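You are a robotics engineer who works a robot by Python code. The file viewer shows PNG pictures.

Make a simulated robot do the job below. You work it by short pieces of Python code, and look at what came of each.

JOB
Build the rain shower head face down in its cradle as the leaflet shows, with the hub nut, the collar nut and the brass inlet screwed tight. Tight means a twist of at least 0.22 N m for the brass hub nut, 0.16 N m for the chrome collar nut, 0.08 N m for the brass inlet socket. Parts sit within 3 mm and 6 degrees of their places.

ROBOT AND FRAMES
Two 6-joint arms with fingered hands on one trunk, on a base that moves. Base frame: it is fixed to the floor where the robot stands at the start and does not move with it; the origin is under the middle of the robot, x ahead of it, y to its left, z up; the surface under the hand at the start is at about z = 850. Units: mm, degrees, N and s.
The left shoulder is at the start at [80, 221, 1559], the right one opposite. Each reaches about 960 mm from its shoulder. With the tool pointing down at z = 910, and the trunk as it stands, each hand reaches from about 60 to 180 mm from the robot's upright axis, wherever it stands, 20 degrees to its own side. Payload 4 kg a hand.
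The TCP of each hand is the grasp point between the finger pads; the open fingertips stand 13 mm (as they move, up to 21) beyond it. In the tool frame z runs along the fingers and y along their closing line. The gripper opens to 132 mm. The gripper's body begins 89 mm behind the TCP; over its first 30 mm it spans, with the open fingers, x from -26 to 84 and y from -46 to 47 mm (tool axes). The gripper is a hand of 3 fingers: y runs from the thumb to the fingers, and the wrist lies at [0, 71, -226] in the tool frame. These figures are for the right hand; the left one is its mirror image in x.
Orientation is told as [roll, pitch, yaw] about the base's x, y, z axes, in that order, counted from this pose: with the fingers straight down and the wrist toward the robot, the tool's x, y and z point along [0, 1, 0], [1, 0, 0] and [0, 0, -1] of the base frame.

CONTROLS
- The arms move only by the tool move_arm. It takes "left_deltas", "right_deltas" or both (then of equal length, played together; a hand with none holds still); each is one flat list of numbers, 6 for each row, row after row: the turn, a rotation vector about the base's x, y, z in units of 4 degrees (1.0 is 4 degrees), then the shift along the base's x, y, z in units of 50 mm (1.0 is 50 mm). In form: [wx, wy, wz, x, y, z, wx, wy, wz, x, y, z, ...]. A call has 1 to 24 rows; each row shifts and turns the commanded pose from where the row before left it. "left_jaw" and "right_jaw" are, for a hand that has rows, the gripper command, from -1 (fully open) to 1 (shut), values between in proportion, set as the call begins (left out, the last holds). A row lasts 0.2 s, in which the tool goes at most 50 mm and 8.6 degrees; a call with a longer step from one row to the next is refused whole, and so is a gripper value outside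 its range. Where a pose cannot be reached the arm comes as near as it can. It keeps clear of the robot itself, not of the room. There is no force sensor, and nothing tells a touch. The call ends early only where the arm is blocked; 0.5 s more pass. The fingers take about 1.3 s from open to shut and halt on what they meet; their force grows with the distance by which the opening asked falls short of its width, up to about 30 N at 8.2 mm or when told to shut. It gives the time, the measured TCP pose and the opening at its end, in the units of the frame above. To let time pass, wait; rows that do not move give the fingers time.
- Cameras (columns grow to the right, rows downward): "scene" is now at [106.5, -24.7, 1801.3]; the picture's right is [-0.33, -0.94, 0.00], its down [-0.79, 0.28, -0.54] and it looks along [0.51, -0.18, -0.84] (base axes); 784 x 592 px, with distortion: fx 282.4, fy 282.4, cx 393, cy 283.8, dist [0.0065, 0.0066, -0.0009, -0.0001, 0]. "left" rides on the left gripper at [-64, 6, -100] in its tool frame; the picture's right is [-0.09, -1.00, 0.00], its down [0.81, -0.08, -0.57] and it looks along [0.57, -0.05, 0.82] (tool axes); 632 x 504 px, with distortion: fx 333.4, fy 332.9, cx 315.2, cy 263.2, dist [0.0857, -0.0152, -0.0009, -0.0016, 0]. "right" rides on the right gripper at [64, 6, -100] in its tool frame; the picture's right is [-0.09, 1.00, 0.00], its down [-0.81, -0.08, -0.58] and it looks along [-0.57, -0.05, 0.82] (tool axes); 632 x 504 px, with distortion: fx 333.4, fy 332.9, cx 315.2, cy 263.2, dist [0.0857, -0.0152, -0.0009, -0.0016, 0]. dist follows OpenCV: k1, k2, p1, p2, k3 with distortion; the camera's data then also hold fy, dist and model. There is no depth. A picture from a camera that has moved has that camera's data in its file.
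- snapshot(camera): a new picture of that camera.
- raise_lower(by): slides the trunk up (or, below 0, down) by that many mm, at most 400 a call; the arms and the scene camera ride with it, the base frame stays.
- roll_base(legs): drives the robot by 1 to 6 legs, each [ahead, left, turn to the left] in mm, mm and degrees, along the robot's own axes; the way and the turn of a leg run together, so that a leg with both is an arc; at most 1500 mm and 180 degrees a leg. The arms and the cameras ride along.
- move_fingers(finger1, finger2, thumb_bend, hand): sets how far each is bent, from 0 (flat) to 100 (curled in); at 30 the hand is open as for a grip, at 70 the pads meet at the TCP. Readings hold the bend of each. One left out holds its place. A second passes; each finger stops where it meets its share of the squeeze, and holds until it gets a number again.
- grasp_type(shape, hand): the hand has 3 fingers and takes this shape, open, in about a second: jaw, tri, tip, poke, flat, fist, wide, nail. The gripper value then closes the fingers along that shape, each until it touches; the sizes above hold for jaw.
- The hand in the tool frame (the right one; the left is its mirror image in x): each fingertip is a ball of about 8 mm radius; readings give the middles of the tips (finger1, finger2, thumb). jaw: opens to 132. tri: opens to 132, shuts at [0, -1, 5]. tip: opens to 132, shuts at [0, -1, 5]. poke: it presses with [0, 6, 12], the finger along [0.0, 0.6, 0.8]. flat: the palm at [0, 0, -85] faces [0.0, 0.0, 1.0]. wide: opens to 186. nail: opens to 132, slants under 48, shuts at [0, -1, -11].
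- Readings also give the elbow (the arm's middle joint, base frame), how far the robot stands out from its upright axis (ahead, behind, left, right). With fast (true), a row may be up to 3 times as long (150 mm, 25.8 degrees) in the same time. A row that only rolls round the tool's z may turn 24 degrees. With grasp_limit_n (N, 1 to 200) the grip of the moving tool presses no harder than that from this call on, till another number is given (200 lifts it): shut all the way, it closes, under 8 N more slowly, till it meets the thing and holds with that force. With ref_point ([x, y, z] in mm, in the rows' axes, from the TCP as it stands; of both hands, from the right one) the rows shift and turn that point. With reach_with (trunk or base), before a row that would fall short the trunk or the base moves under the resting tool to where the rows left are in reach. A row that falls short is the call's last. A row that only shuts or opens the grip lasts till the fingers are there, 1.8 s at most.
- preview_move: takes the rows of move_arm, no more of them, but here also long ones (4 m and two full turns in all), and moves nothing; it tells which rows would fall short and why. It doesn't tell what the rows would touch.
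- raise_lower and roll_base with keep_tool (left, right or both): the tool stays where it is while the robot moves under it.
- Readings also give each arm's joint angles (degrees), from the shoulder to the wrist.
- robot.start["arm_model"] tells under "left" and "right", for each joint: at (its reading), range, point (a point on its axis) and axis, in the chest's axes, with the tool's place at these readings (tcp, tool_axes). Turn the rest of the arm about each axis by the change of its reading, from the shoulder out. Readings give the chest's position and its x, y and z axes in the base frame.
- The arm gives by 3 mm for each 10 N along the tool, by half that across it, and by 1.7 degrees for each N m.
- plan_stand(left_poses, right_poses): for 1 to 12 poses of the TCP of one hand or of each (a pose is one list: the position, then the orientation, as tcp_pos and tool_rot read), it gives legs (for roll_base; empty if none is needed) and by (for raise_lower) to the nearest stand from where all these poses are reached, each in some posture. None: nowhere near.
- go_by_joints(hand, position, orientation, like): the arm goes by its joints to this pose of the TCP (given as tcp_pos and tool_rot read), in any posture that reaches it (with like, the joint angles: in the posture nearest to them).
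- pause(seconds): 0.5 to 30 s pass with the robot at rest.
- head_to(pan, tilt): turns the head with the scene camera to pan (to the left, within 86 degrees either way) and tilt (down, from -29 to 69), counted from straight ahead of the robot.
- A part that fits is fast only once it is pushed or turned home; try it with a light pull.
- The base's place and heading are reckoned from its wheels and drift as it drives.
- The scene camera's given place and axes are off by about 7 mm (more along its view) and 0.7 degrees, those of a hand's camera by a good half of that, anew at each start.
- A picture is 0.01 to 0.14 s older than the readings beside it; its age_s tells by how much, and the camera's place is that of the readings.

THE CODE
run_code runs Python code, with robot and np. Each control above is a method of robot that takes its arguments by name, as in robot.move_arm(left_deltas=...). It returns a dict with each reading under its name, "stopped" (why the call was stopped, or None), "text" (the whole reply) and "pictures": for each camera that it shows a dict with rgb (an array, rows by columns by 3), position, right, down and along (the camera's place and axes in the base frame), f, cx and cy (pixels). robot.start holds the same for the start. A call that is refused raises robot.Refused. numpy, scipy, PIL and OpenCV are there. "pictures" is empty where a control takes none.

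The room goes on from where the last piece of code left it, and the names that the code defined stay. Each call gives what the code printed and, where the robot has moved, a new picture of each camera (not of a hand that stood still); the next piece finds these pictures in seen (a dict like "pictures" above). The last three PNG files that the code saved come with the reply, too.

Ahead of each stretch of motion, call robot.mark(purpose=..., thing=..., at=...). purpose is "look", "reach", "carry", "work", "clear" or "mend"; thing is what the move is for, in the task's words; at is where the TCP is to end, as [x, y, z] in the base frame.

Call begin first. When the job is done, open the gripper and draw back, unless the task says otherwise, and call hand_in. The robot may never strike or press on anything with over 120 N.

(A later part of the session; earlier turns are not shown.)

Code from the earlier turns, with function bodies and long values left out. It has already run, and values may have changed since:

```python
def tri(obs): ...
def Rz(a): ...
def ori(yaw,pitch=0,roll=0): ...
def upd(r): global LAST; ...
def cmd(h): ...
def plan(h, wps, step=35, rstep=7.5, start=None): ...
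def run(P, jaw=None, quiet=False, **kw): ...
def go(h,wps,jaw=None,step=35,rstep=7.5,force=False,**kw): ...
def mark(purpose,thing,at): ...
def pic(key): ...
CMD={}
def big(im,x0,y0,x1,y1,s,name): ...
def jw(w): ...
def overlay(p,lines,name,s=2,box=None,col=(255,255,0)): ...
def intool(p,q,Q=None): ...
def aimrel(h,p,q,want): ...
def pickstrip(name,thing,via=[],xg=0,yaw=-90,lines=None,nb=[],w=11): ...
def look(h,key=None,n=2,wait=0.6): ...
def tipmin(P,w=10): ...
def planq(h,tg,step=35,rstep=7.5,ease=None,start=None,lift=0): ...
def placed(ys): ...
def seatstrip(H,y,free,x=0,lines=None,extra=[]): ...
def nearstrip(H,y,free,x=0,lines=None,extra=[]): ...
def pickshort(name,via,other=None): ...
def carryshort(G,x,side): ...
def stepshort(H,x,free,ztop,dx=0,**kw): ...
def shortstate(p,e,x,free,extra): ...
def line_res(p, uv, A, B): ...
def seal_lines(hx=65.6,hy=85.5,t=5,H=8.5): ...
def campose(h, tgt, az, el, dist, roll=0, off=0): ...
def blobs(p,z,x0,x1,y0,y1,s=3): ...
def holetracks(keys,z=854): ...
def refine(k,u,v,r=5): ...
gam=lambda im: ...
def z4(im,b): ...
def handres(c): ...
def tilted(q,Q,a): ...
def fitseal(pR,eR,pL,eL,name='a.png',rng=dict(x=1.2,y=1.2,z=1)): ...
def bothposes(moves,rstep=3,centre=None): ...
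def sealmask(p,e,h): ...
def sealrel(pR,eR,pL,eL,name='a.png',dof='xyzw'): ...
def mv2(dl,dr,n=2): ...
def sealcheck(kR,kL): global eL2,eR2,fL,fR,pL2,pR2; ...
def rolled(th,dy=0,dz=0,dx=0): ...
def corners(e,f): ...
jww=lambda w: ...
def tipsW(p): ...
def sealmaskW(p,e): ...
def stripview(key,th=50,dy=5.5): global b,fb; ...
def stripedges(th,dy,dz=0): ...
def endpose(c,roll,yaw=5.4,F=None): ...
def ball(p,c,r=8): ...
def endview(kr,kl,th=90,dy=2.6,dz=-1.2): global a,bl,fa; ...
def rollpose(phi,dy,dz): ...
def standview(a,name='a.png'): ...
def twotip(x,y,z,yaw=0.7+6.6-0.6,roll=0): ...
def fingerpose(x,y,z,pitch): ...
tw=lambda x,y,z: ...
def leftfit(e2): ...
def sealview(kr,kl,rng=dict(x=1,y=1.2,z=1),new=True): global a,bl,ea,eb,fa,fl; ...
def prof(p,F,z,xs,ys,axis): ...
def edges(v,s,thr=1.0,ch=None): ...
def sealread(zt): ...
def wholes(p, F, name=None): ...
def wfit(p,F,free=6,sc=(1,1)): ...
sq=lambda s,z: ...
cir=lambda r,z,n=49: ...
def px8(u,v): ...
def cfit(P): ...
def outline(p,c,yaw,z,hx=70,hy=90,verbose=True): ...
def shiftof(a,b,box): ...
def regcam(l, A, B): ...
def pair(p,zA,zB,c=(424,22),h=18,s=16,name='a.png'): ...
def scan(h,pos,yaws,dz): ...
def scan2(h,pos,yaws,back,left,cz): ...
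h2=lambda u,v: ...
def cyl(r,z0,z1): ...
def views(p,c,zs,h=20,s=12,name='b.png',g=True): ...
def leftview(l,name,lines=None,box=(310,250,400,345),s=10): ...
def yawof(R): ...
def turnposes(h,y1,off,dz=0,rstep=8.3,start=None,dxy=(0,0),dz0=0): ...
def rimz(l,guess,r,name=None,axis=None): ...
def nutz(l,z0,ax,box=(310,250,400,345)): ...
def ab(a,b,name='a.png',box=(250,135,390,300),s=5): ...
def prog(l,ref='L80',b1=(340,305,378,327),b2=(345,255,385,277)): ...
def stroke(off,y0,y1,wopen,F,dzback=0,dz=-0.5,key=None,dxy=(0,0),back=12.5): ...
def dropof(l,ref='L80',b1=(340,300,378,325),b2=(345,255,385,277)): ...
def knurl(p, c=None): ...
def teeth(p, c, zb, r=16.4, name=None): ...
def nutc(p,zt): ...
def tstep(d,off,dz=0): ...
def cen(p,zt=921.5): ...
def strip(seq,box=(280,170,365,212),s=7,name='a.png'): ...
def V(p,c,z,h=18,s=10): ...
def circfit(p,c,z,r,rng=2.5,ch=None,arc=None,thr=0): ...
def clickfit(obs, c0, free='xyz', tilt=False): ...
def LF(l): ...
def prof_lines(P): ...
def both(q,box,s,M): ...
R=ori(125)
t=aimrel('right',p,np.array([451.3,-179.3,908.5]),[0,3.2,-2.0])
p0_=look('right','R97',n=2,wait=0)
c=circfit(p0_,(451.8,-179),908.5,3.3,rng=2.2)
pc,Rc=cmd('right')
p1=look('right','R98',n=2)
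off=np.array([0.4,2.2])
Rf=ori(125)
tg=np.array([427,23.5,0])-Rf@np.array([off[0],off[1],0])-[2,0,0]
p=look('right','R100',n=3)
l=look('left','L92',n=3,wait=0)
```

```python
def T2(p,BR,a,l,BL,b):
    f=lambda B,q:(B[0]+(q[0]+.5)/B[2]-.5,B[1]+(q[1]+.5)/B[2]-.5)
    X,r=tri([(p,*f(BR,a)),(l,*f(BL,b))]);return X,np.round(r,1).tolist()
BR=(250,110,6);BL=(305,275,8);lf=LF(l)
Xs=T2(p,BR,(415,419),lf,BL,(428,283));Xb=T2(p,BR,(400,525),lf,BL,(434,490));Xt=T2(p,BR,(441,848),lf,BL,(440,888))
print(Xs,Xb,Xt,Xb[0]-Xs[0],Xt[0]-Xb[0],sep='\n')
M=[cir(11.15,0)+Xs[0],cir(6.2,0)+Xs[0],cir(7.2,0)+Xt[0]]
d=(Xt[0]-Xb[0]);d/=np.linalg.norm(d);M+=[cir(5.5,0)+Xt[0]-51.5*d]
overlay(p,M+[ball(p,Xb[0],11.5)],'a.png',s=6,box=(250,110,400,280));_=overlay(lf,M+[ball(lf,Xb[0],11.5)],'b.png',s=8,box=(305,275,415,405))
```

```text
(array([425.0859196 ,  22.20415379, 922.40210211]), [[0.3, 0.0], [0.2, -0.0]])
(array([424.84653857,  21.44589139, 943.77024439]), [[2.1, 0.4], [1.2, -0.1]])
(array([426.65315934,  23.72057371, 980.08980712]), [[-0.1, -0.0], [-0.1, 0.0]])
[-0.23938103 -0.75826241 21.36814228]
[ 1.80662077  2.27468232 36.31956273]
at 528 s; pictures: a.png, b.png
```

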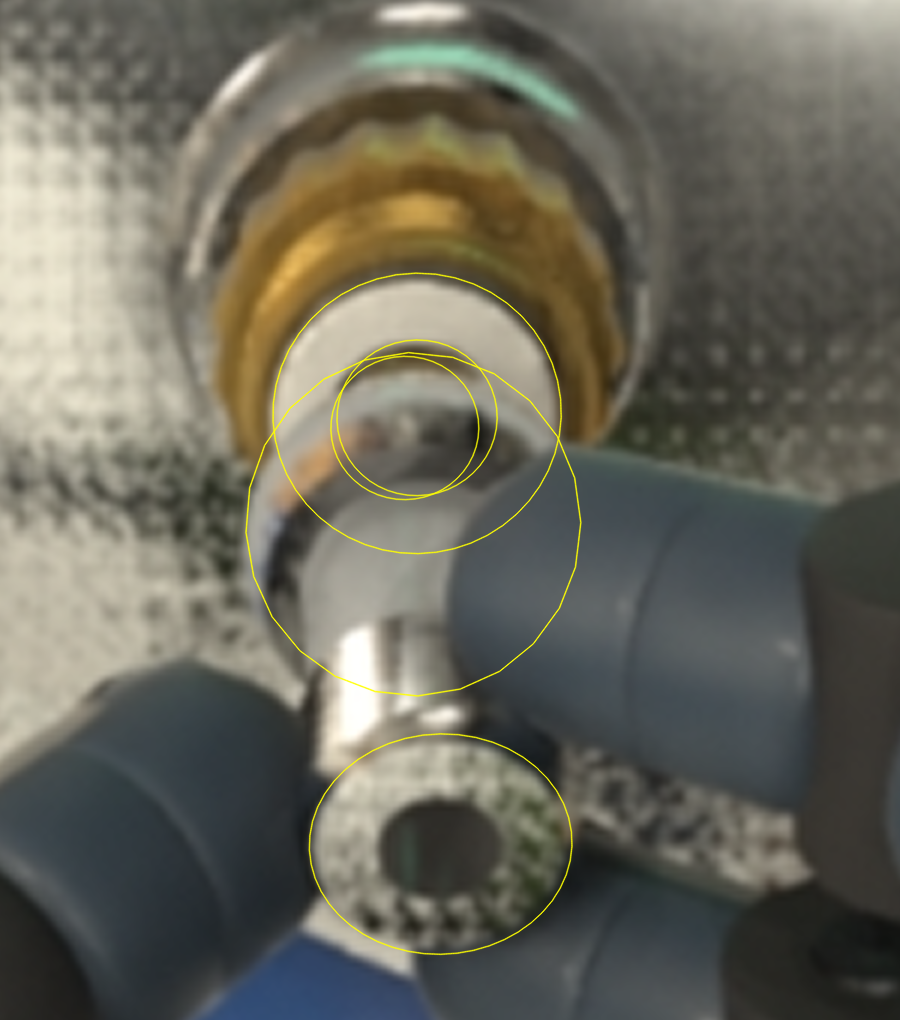

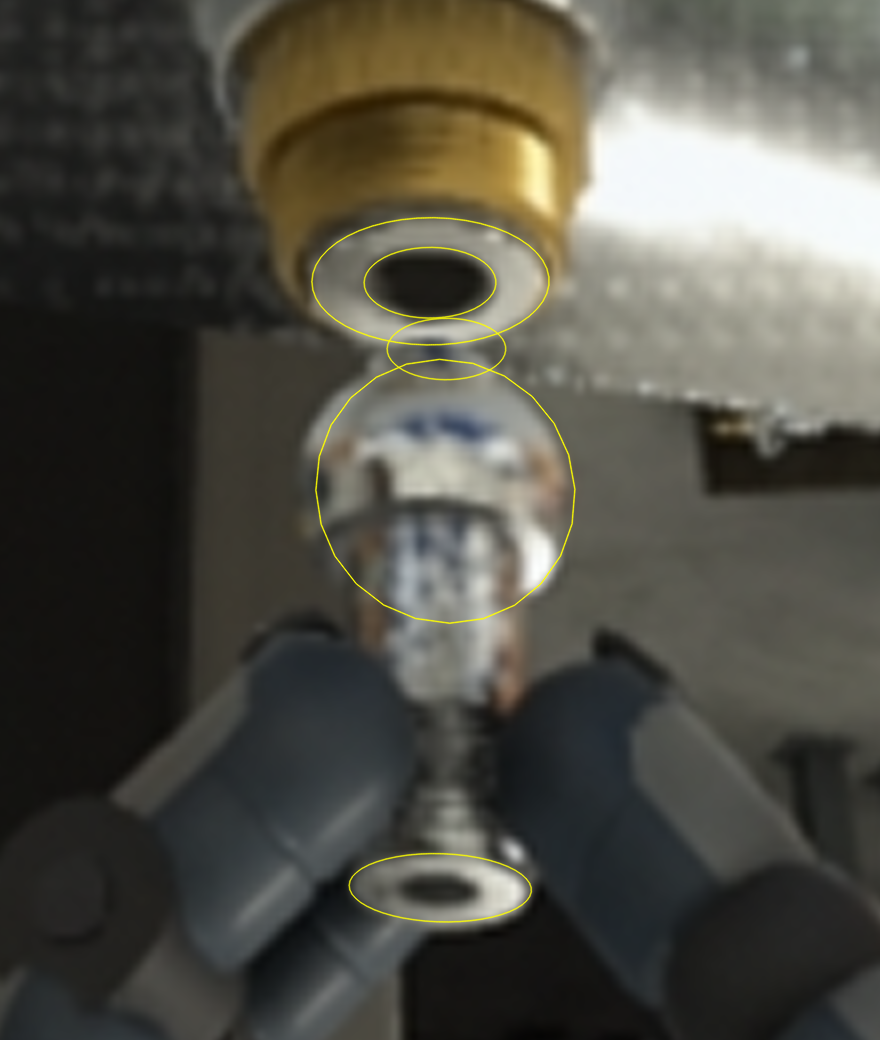

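```python
Xs=T2(p,BR,(415,425),lf,BL,(428,283));Xb=T2(p,BR,(415,543),lf,BL,(434,494))
print(Xs,Xb,Xt,Xb[0]-Xs[0],Xt[0]-Xb[0],sep='\n')
d=(Xt[0]-Xb[0]);d/=np.linalg.norm(d);bot=Xb[0]-13.5*d;print(bot-Xs[0])
M=[cir(11.15,0)+Xs[0],cir(6.2,0)+Xs[0],cir(7.2,0)+Xt[0],cir(5.5,0)+bot]
overlay(p,M+[ball(p,Xb[0],11.5)],'a.png',s=6,box=(250,110,400,280));_=overlay(lf,M+[ball(lf,Xb[0],11.5)],'b.png',s=8,box=(305,275,415,405))
```

```text
(array([425.43424478,  22.35584395, 922.6453566 ]), [[0.2, 0.0], [0.1, -0.0]])
(array([425.35884848,  22.24169787, 944.60948817]), [[0.7, 0.1], [0.4, -0.0]])
(array([426.65315934,  23.72057371, 980.08980712]), [[-0.1, -0.0], [-0.1, 0.0]])
[-0.0753963  -0.11414608 21.96413157]
[ 1.29431086  1.47887584 35.48031895]
[-0.56711829 -0.67598621  8.48479386]
at 528 s; pictures: a.png, b.png
```

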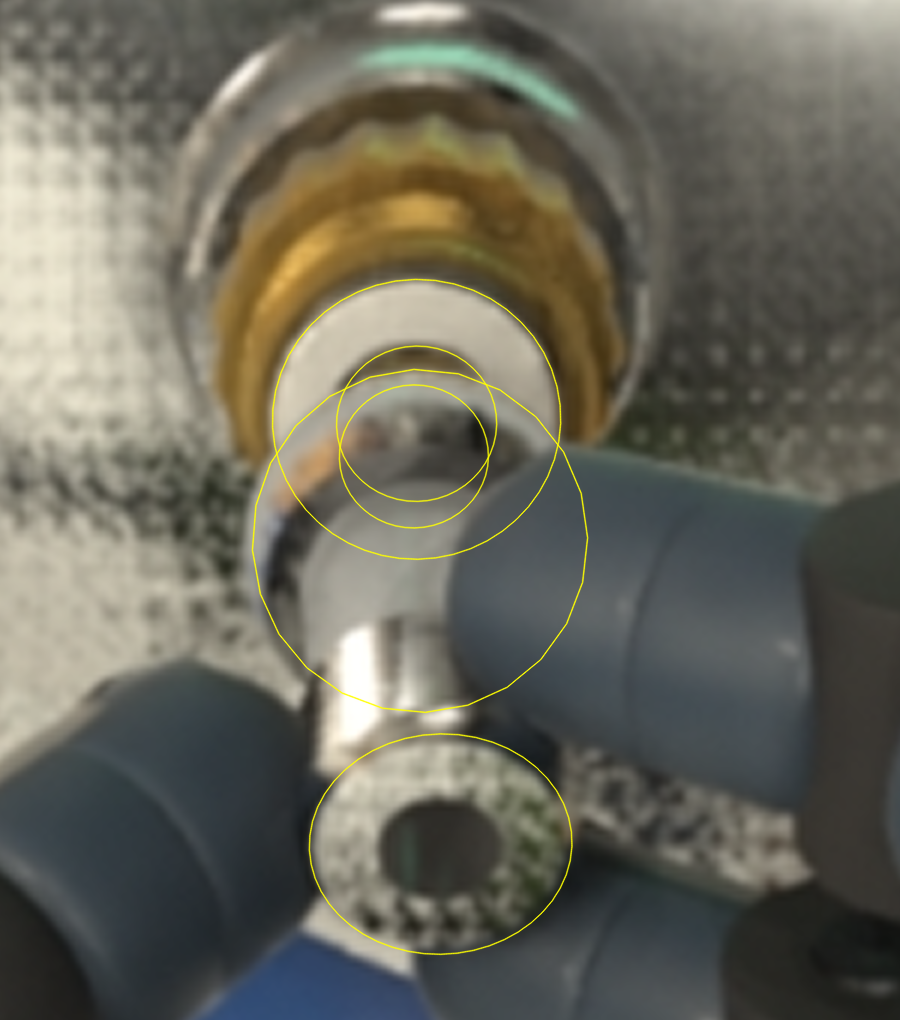

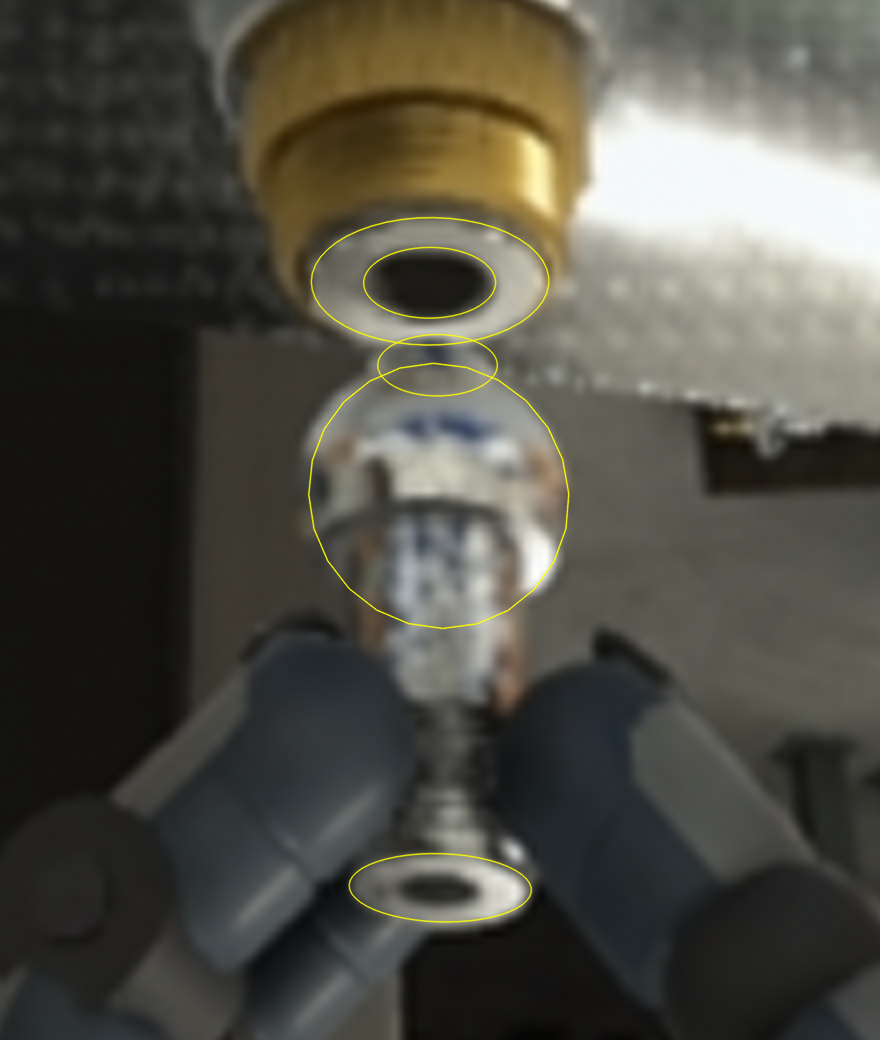

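```python
pc,Rc=cmd('right')
go('right',[(pc+[0.3,0.4,-7.5],Rc,3,5)])
p=look('right','R101',n=3);l=look('left','L93',n=3,wait=0)
big(p['rgb'],250,110,400,280,6,'a.png')
big(l['rgb'],305,275,415,405,8,'b.png')
```

```text
right t 528.6 tcp [429.7  23.3 969.4] rpy [-1.000e-01 -1.000e-01  1.249e+02] err [ 2.8  1.  -0.1] [ 0.1 -0.  -0.1] w 7.9 bend [68.0, 70.0, 67.0] stop None
right cam-tcp [429.7  23.7 970.1] [-1.000e-01 -2.000e-01  1.249e+02] err [2.8 1.4 0.6] [ 0.2  0.1 -0.1] tips [[11.6, 11.6, 4.4], [-11.8, 7.0, 4.2], [0.4, -12.0, 3.0]]
left cam-tcp [545.7  75.7 976.8] [14.8 -1.8 96.8] err [-2.3 -2.3  4.8] [-0.  -0.1  0. ] tips [[-12.5, 78.0, 2.9], [12.0, 78.1, 3.4], [-0.4, -78.2, 2.1]]
at 529 s; pictures: scene, right, a.png, b.png
```

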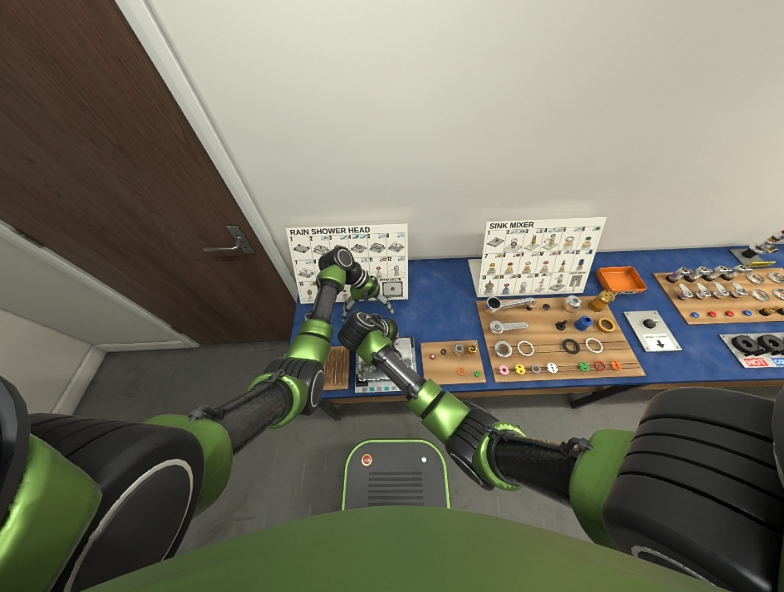

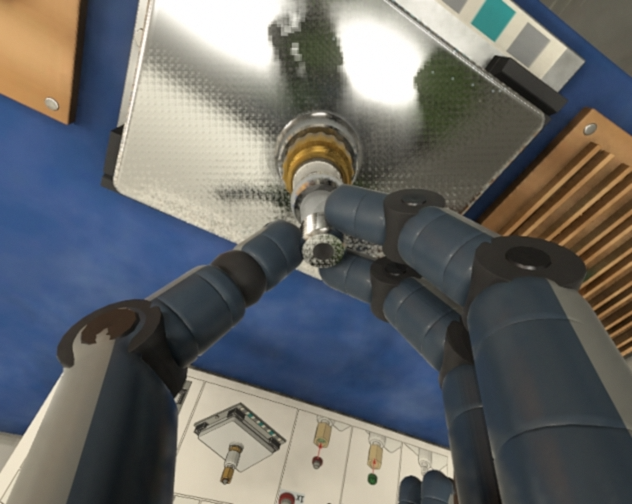

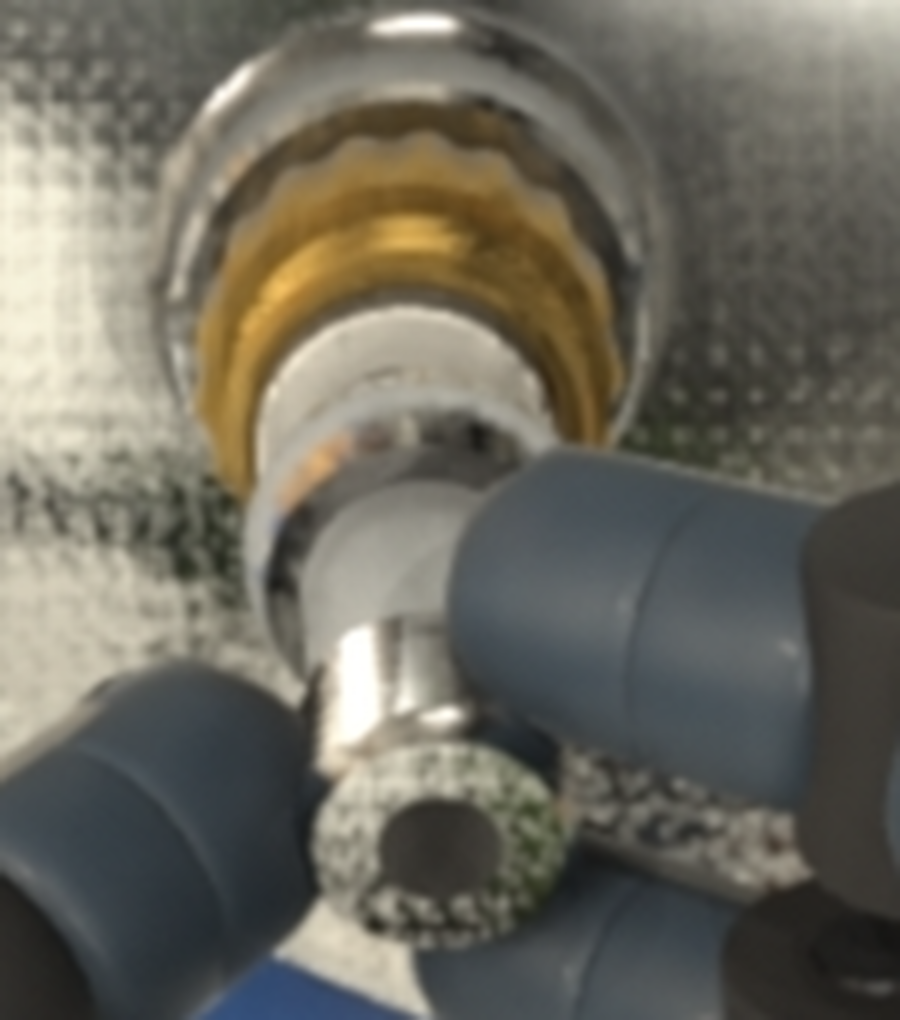

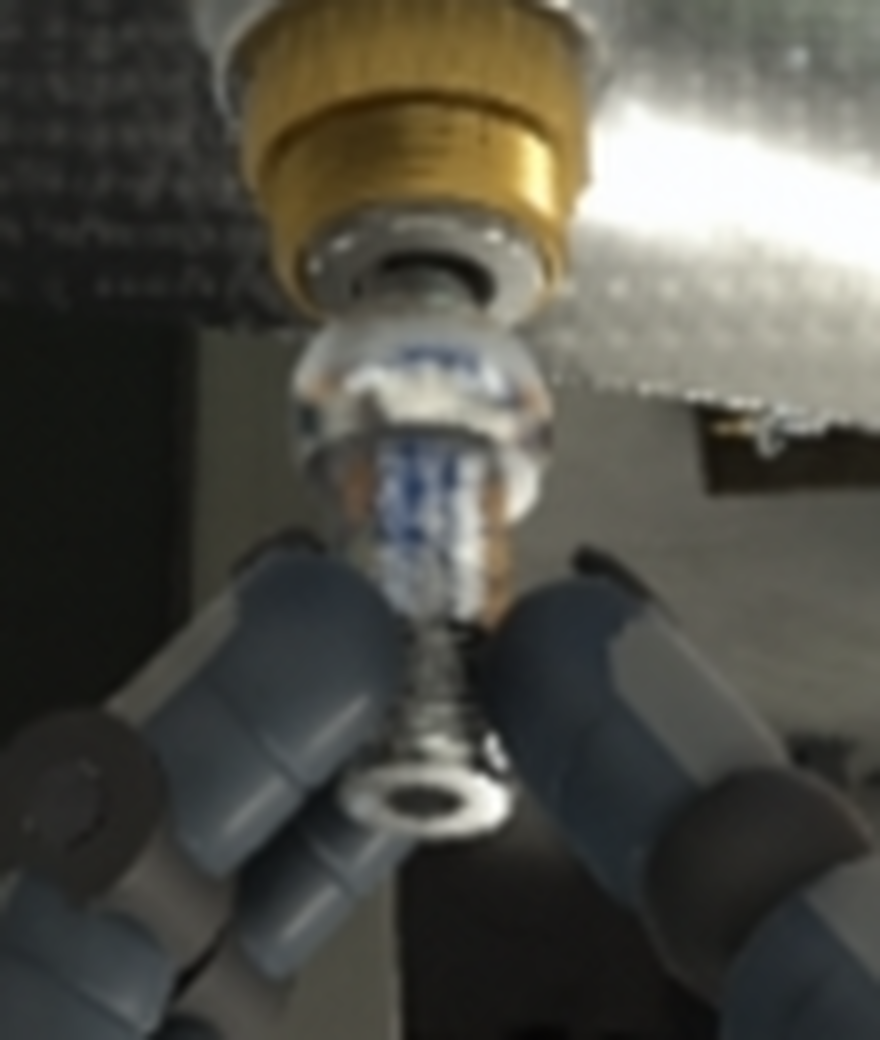

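```python
lf=LF(l)
Xs=T2(p,BR,(405,453),lf,BL,(428,283));Xb=T2(p,BR,(415,543),lf,BL,(423,421));Xt=T2(p,BR,(441,848),lf,BL,(427,800))
print(Xb[0]-Xs[0],Xt[0]-Xb[0])
pc,Rc=cmd('right')
go('right',[(pc+[-0.1,-0.5,-6.5],Rc,2.2,5)])
p=look('right','R102',n=3);l=look('left','L94',n=3,wait=0)
big(p['rgb'],250,110,400,280,6,'a.png')
big(l['rgb'],305,275,415,405,8,'b.png')
```

```text
[ 0.06868145  0.80450447 14.78694128] [ 1.20391025  1.41898256 35.42359278]
right t 530.2 tcp [430.6  22.1 963.6] rpy [-1.000e-01 -1.000e-01  1.249e+02] err [3.8 0.2 0.6] [ 0.1 -0.  -0.1] w 7.9 bend [68.0, 70.0, 67.0] stop None
right cam-tcp [429.8  20.7 962.5] [-1.000e-01 -1.000e-01  1.248e+02] err [ 3.  -1.1 -0.5] [ 0.1  0.  -0.2] tips [[11.6, 11.6, 4.4], [-12.2, 7.3, 4.9], [0.4, -12.0, 3.0]]
left cam-tcp [545.6  75.7 976.8] [14.8 -1.8 96.8] err [-2.4 -2.3  4.8] [-0.  -0.1  0. ] tips [[-12.5, 78.0, 2.9], [12.0, 78.1, 3.4], [-0.4, -78.2, 2.1]]
at 531 s; pictures: scene, right, a.png, b.png
```

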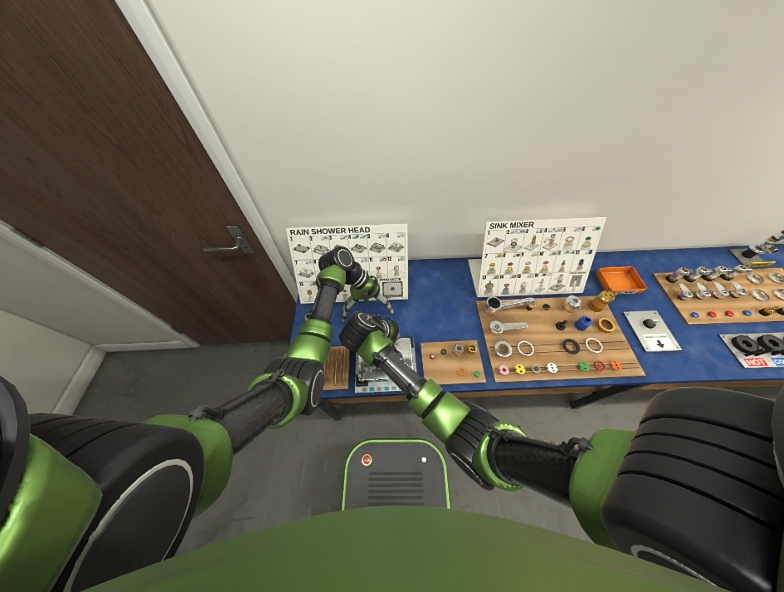

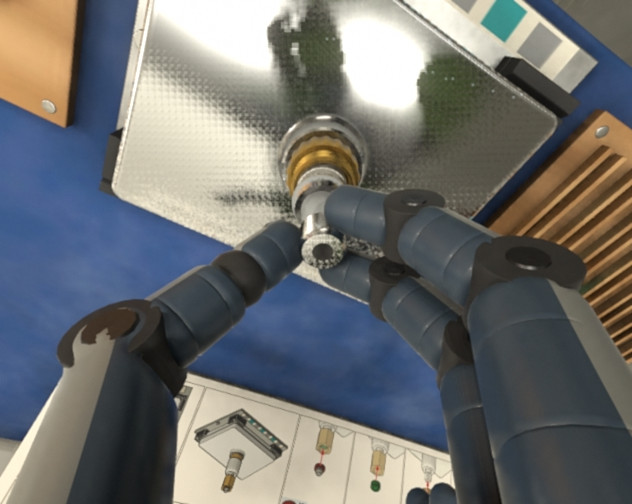

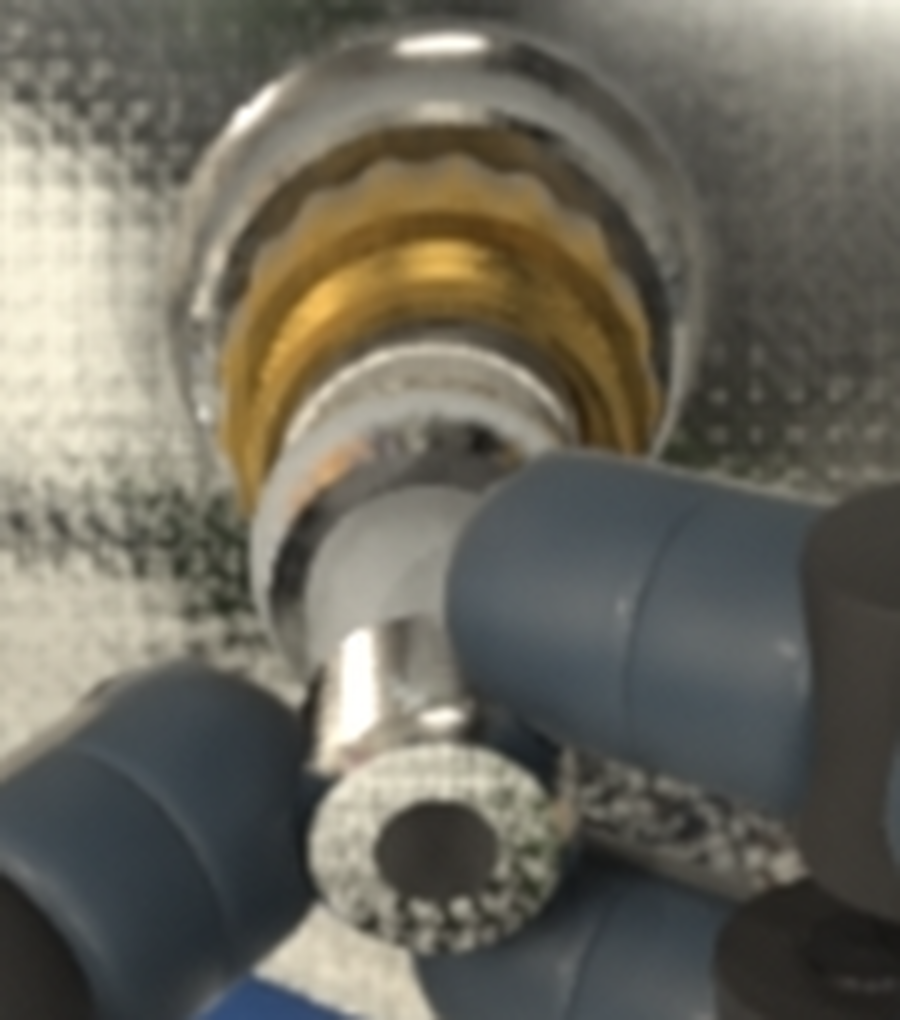

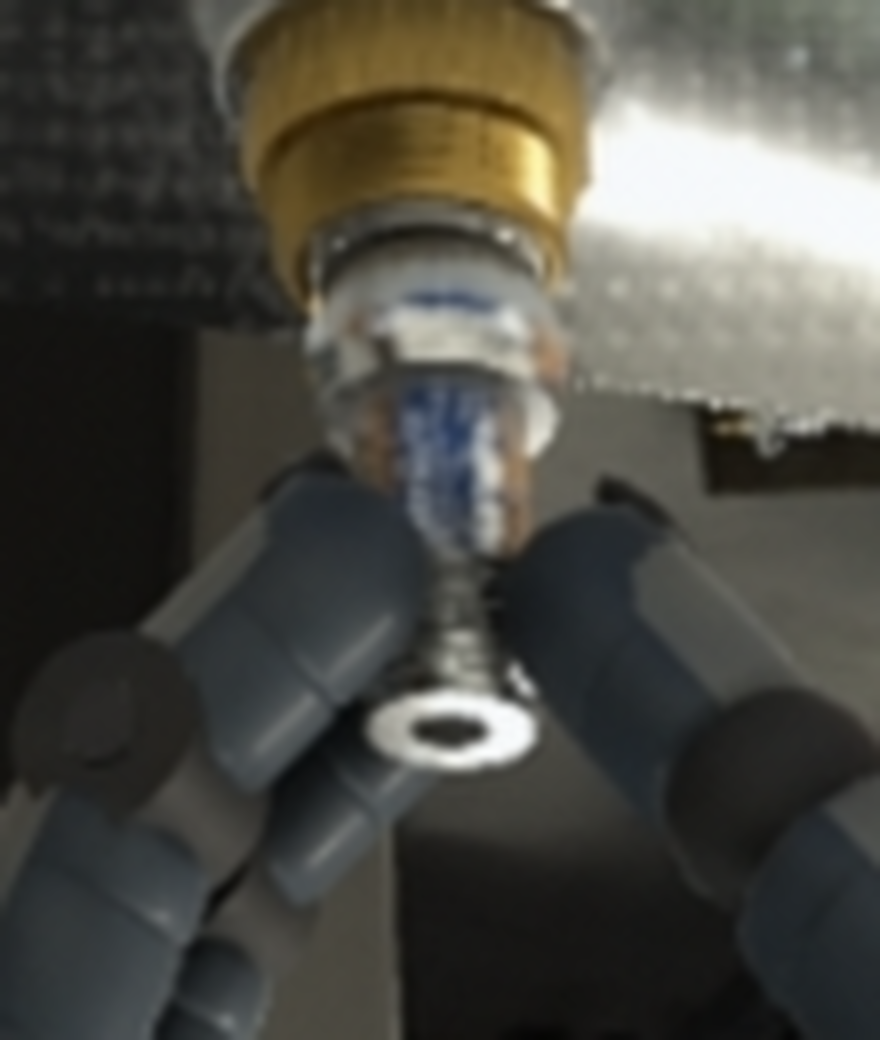

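```python
lf=LF(l)
Xs=T2(p,BR,(430,492),lf,BL,(428,283));Xb=T2(p,BR,(422,548),lf,BL,(438,360));Xt=T2(p,BR,(437,850),lf,BL,(450,730))
print(Xs,Xb,Xt,Xb[0]-Xs[0],Xt[0]-Xb[0],Xt[0]-Xs[0],sep='\n')
M=[cir(11.15,0)+Xs[0],cir(7.2,0)+Xt[0]]
overlay(p,M+[ball(p,Xb[0],11.5)],'a.png',s=6,box=(250,110,400,280));_=overlay(lf,M+[ball(lf,Xb[0],11.5)],'b.png',s=8,box=(305,275,415,405))
```

```text
(array([425.72183366,  22.26666434, 922.81594483]), [[0.6, 0.1], [0.3, -0.0]])
(array([426.36692361,  21.79805988, 931.45265197]), [[0.6, 0.1], [0.3, -0.0]])
(array([427.31643029,  22.46688864, 967.22714439]), [[0.2, 0.0], [0.1, -0.0]])
[ 0.64508995 -0.46860446  8.63670714]
[ 0.94950668  0.66882876 35.77449243]
[ 1.59459662  0.2002243  44.41119957]
at 531 s; pictures: a.png, b.png
```

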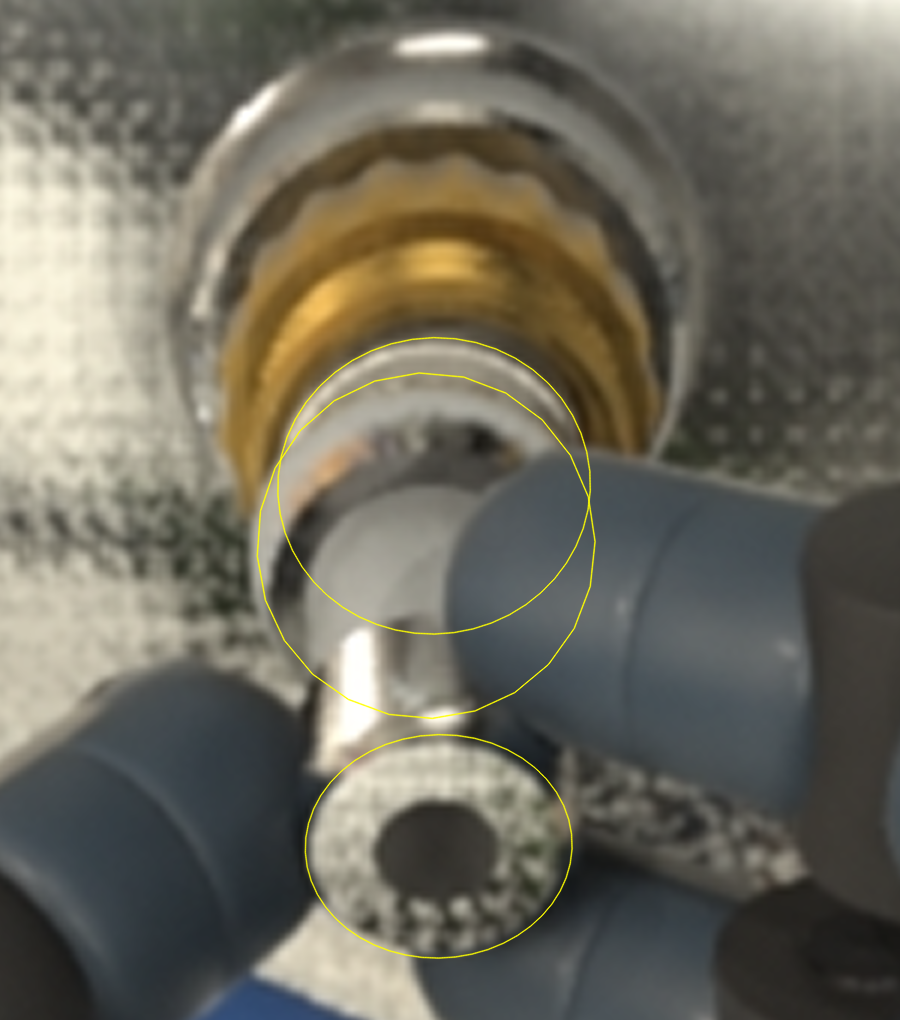

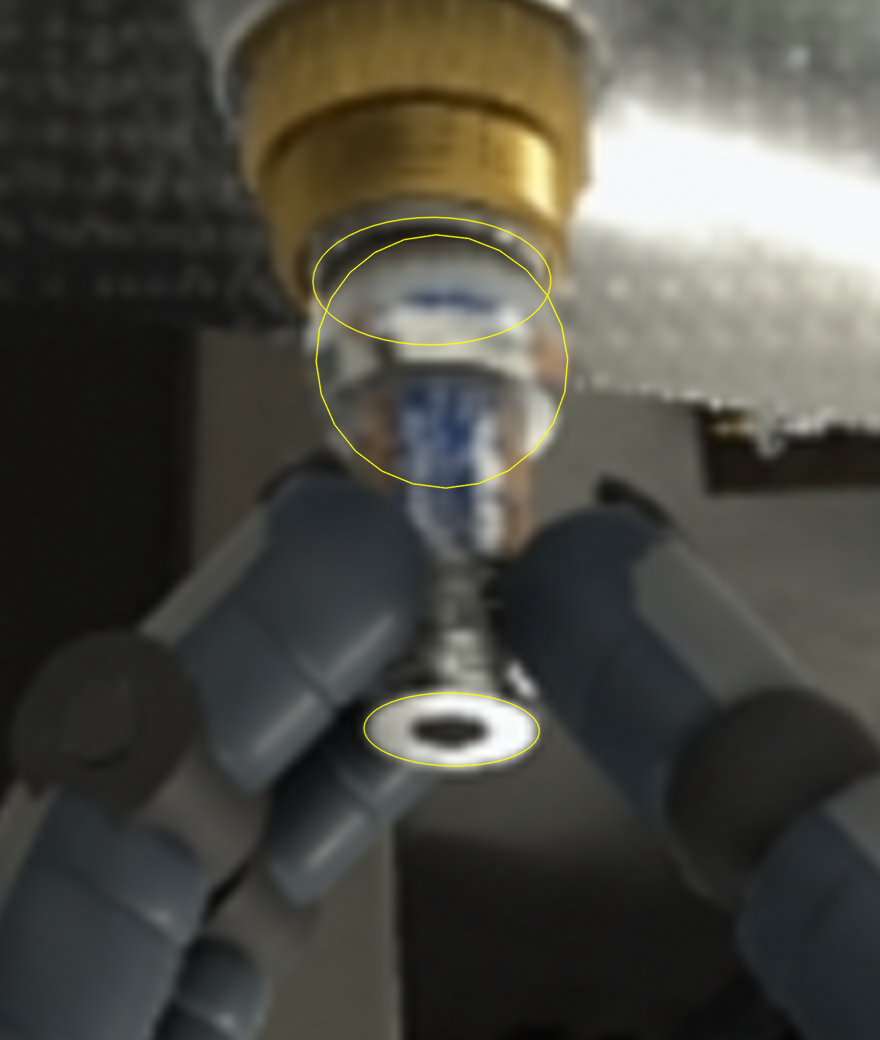

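```python
pc,Rc=cmd('right')
go('right',[(pc+[-1.2,0.4,-2.2],Rc,2.2,5)])
p=look('right','R103',n=2);l=look('left','L95',n=2,wait=0)
pc,Rc=cmd('right')
mark('clear','chrome ball stem',[428,22,995])
go('right',[(pc+[0,0,0.8],Rc,2.2,5)],jaw=jww(30))
p2=look('right','R104',n=3);l2=look('left','L96',n=3,wait=0)
ab(p,p2,box=(250,110,400,280),s=4.5)
ab(l,l2,box=(315,275,405,385),s=7.5,name='b.png')
```

```text
right t 531.5 tcp [428.7  22.  962.6] rpy [-2.000e-01 -1.000e-01  1.249e+02] err [ 3.1 -0.2  1.8] [ 0.2 -0.1 -0.1] w 7.4 bend [69.0, 70.0, 67.0] stop None
right cam-tcp [430.   21.3 962.6] [ -0.2  -0.3 124.9] err [ 4.4 -0.9  1.8] [ 0.4 -0.  -0.1] tips [[12.1, 10.7, 4.0], [-12.2, 7.3, 4.9], [0.4, -12.0, 3.0]]
left cam-tcp [545.5  75.5 976.8] [14.8 -1.8 96.8] err [-2.5 -2.5  4.8] [-0.  -0.1  0. ] tips [[-12.5, 78.0, 2.9], [12.0, 78.1, 3.4], [-0.4, -78.2, 2.1]]
right t 533.3 tcp [429.   21.6 961.3] rpy [-1.000e-01 -1.000e-01  1.249e+02] err [ 3.4 -0.6 -0.3] [ 0.1 -0.  -0.1] w 31.3 bend [61.0, 61.0, 61.0] stop None
right cam-tcp [429.8  22.2 962.8] [-1.000e-01 -3.000e-01  1.249e+02] err [ 4.2 -0.   1.2] [ 0.3  0.1 -0.1] tips [[11.6, 22.7, 4.9], [-11.6, 23.1, 5.3], [0.4, -24.0, 4.1]]
left cam-tcp [545.6  75.7 976.9] [14.8 -1.8 96.8] err [-2.4 -2.3  4.9] [-0.  -0.1  0. ] tips [[-12.5, 78.0, 2.9], [12.0, 78.1, 3.4], [-0.4, -78.2, 2.1]]
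at 534 s; pictures: scene, right, a.png, b.png
```

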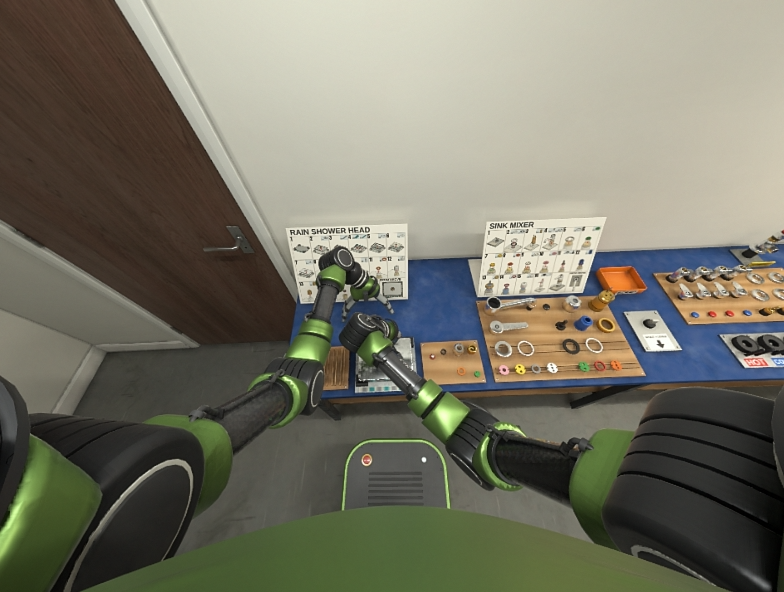

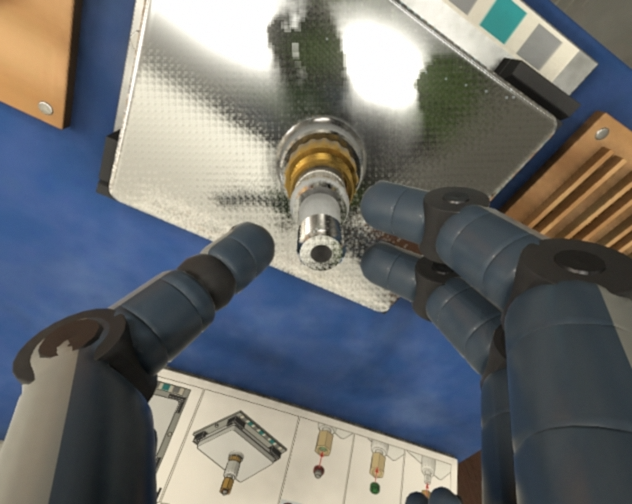

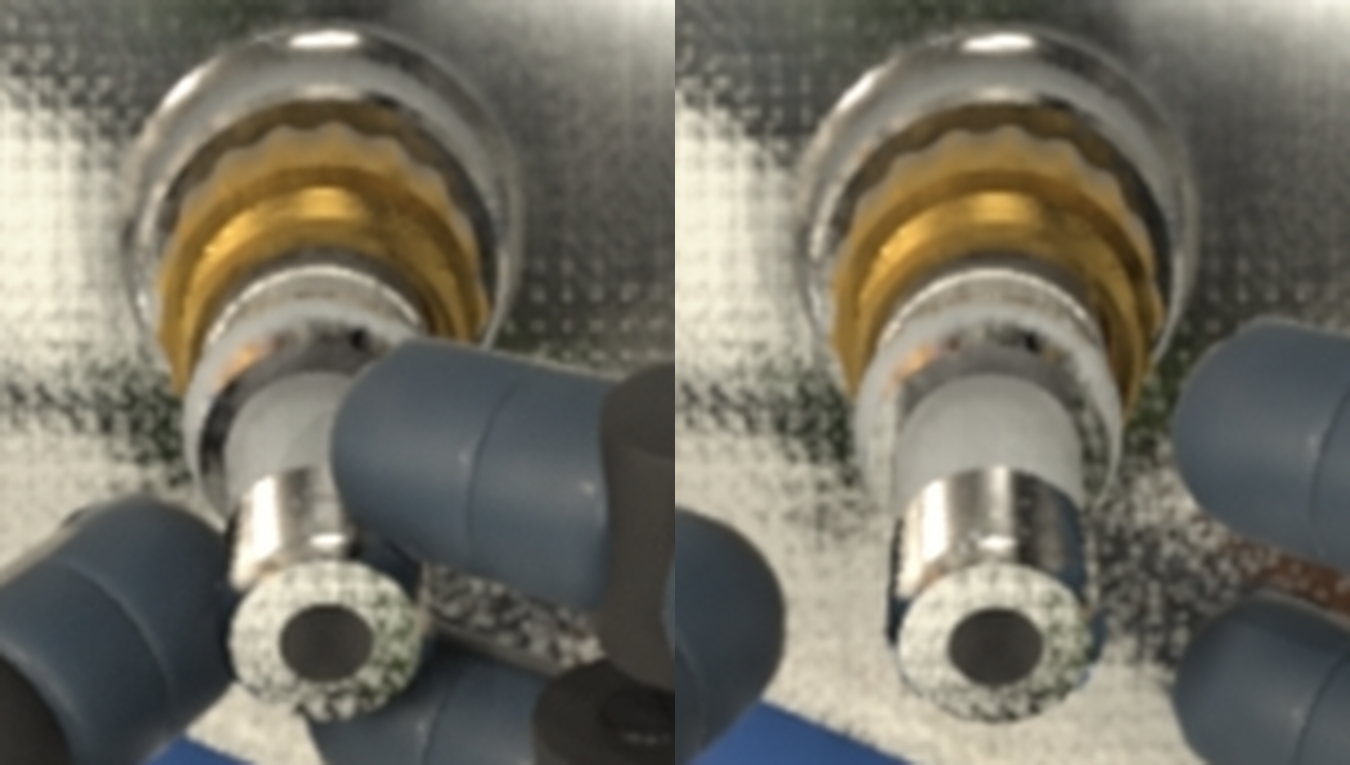

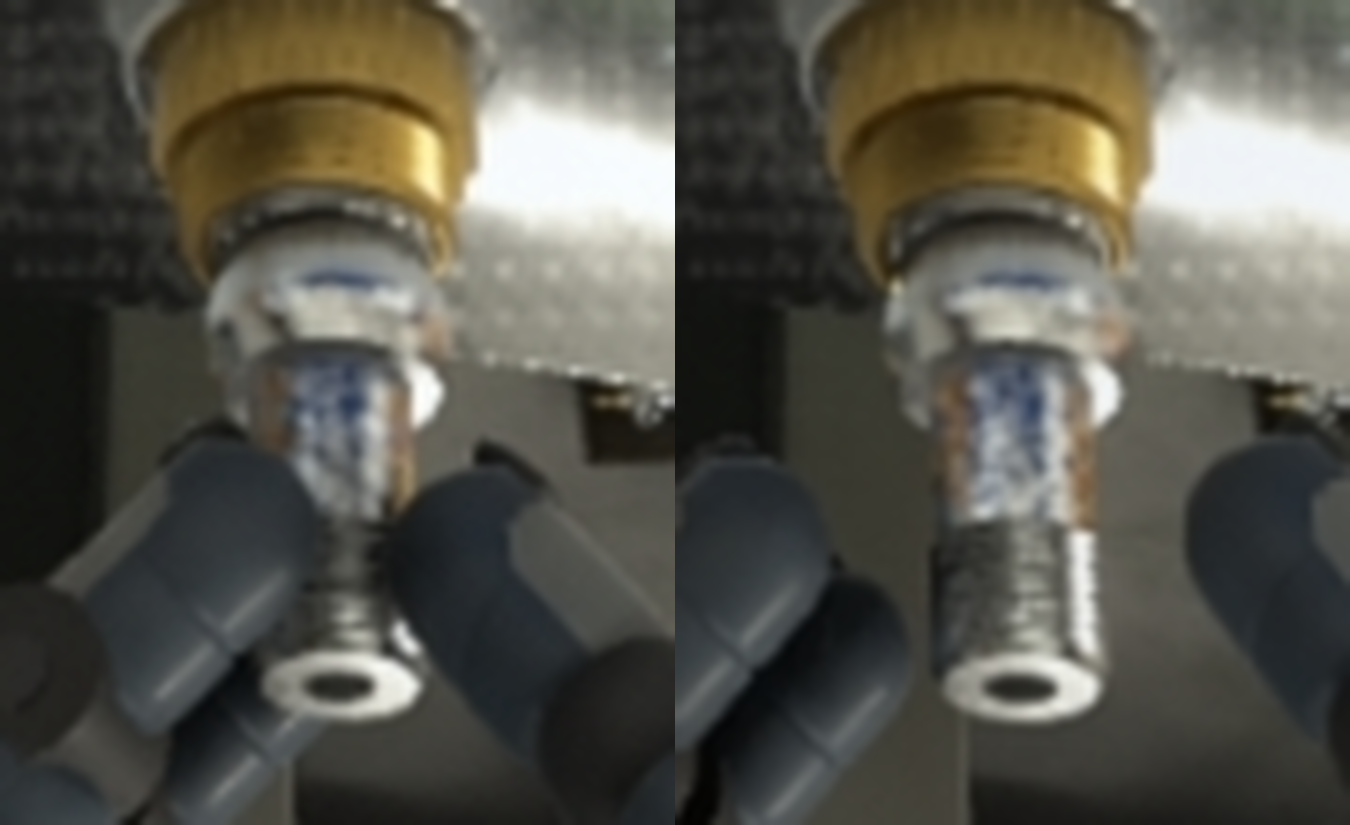

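```python
lf=LF(l2)
Xt=T2(p2,(250,110,4.5),(321,645),lf,(315,275,7.5),(347,686));Xs=T2(p2,(250,110,4.5),(322,377),lf,BL,(428,283));print(Xt,Xt[0]-Xs[0])
pc,Rc=cmd('right');R=ori(125)
run({'right':plan('right',[(pc+[0,0,30],Rc,15,5)])},quiet=True)
mark('reach','orange ring',[382,-231,866])
go('right',[(np.array([418,-30,995.]),R,30,5),(np.array([388,-200,950.]),R,42,5),(np.array([380,-232,915.]),R,25,5)])
r=robot.grasp_type(shape='nail',hand='right');upd(r);print(r['text'][-900:])
p=look('right','R105',n=2,wait=0)
```

```text
(array([428.10820721,  23.21912217, 967.9095469 ]), [[-1.3, -0.2], [-0.7, 0.1]]) [ 1.58847043 -0.1103577  44.26559132]
right t 537.9 tcp [ 384.3 -232.2  913.4] rpy [-1.000e-01 -1.000e-01  1.249e+02] err [ 4.3 -0.2 -1.6] [ 0.1 -0.  -0.1] w 31.1 bend [61.0, 61.0, 61.0] stop None
]
left_tool_rot: [14.7, -1.8, 50.3]
left_gripper_width: 141.1
left_shape: wide
left_bend: [27.0, 27.0, 31.0]
left_fingertips: [[-12.5, 78.0, 2.9], [12.0, 78.1, 3.4], [-0.4, -78.2, 2.1]]
left_joint angles: [-6.8, 20.8, 0.0, 68.8, 40.4, -91.3, 110.8]
left_elbow: [723.4, 176.1, 1239.9]
right_tcp_pos: [505.1, -213.1, 913.5]
right_tool_rot: [-0.1, -0.1, 78.5]
right_gripper_width: 131.9
right_shape: nail
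right_bend: [31.0, 31.0, 28.0]
right_fingertips: [[11.9, 72.5, 6.4], [-12.4, 72.0, 5.7], [-0.1, -74.4, 4.4]]
right_joint angles: [-11.5, -16.3, 0.0, 101.2, -38.0, -70.2, -106.2]
right_elbow: [242.9, 57.3, 1205.4]
trunk travel left (down, up): [-831.0, 9.0]
robot x, y, heading: [408.2, 225.3, -47.6]
stands out: [658.0, 290.0, 300.0, 306.0]
chest position: [413.4, 222.0, 1577.7]
chest axes: [[0.6708, -0.7416, -0.0019], [0.7416, 0.6708, 0.0002], [0.0012, -0.0015, 1.0]]
head pan, tilt: [0.1, 57.0]
right cam-tcp [ 383.5 -232.   912.3] [ -0.2  -0.2 124.9] err [ 3.5  0.  -2.7] [ 0.3 -0.  -0.1] tips [[11.9, 72.5, 6.4], [-12.4, 72.0, 5.7], [-0.1, -74.4, 4.4]]
at 539 s; pictures: scene, right
```

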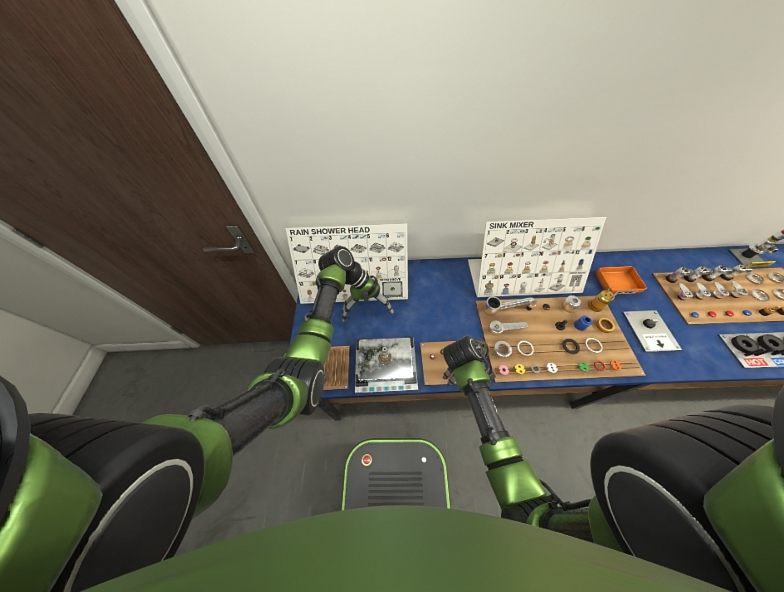

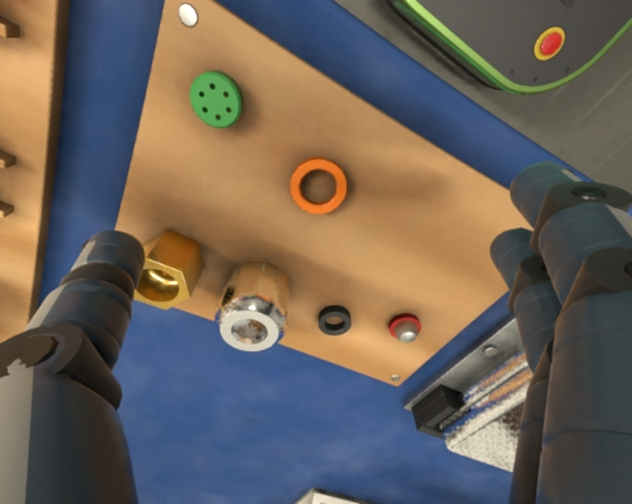

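```python
CMD['right']=(CMD['right'][0]+Rz(-46.4)@np.array([2.8,0,-1.3]),CMD['right'][1]);print(cmd('right')[0])
RG=lambda im:im[...,0]-im[...,2]*0.3-im[...,1]*0.7
c=circfit(p,(382,-231),860.8,13.15,rng=3,ch=RG);print(c,intool(p,c[0]))
t=aimrel('right',p,c[0],[0.8,1.5,20]);print(t)
go('right',[(t,R,7,5)],jaw=jw(37))
p=look('right','R106',n=3)
c=circfit(p,c[0][:2],860.8,13.15,rng=3,ch=RG);print(c,intool(p,c[0]))
big(p['rgb'],150,120,520,400,3.4,'a.png')
```

```text
[ 382.8 -232.   913.7]
(array([ 382.81637822, -230.220001  ,  860.8       ]), np.float64(26.35), 51) [-0.27030492  1.67568191 51.47986098]
[ 383.58763183 -231.09191867  882.22440488]
right t 540.4 tcp [ 385.5 -233.2  882. ] rpy [-1.000e-01 -1.000e-01  1.249e+02] err [ 1.9 -2.1 -0.2] [ 0.1 -0.  -0.1] w 41.4 bend [61.0, 62.0, 48.0] stop None
right cam-tcp [ 384.  -233.3  882.9] [ -0.2  -0.2 124.8] err [ 0.4 -2.2  0.6] [ 0.3 -0.  -0.2] tips [[11.5, 26.8, -11.4], [-11.8, 27.0, -9.9], [0.1, -27.9, -12.2]]
(array([ 383.17575131, -230.86145844,  860.8       ]), np.float64(26.63), 48) [-0.65941249  2.39518002 22.07189613]
at 541 s; pictures: scene, right, a.png
```

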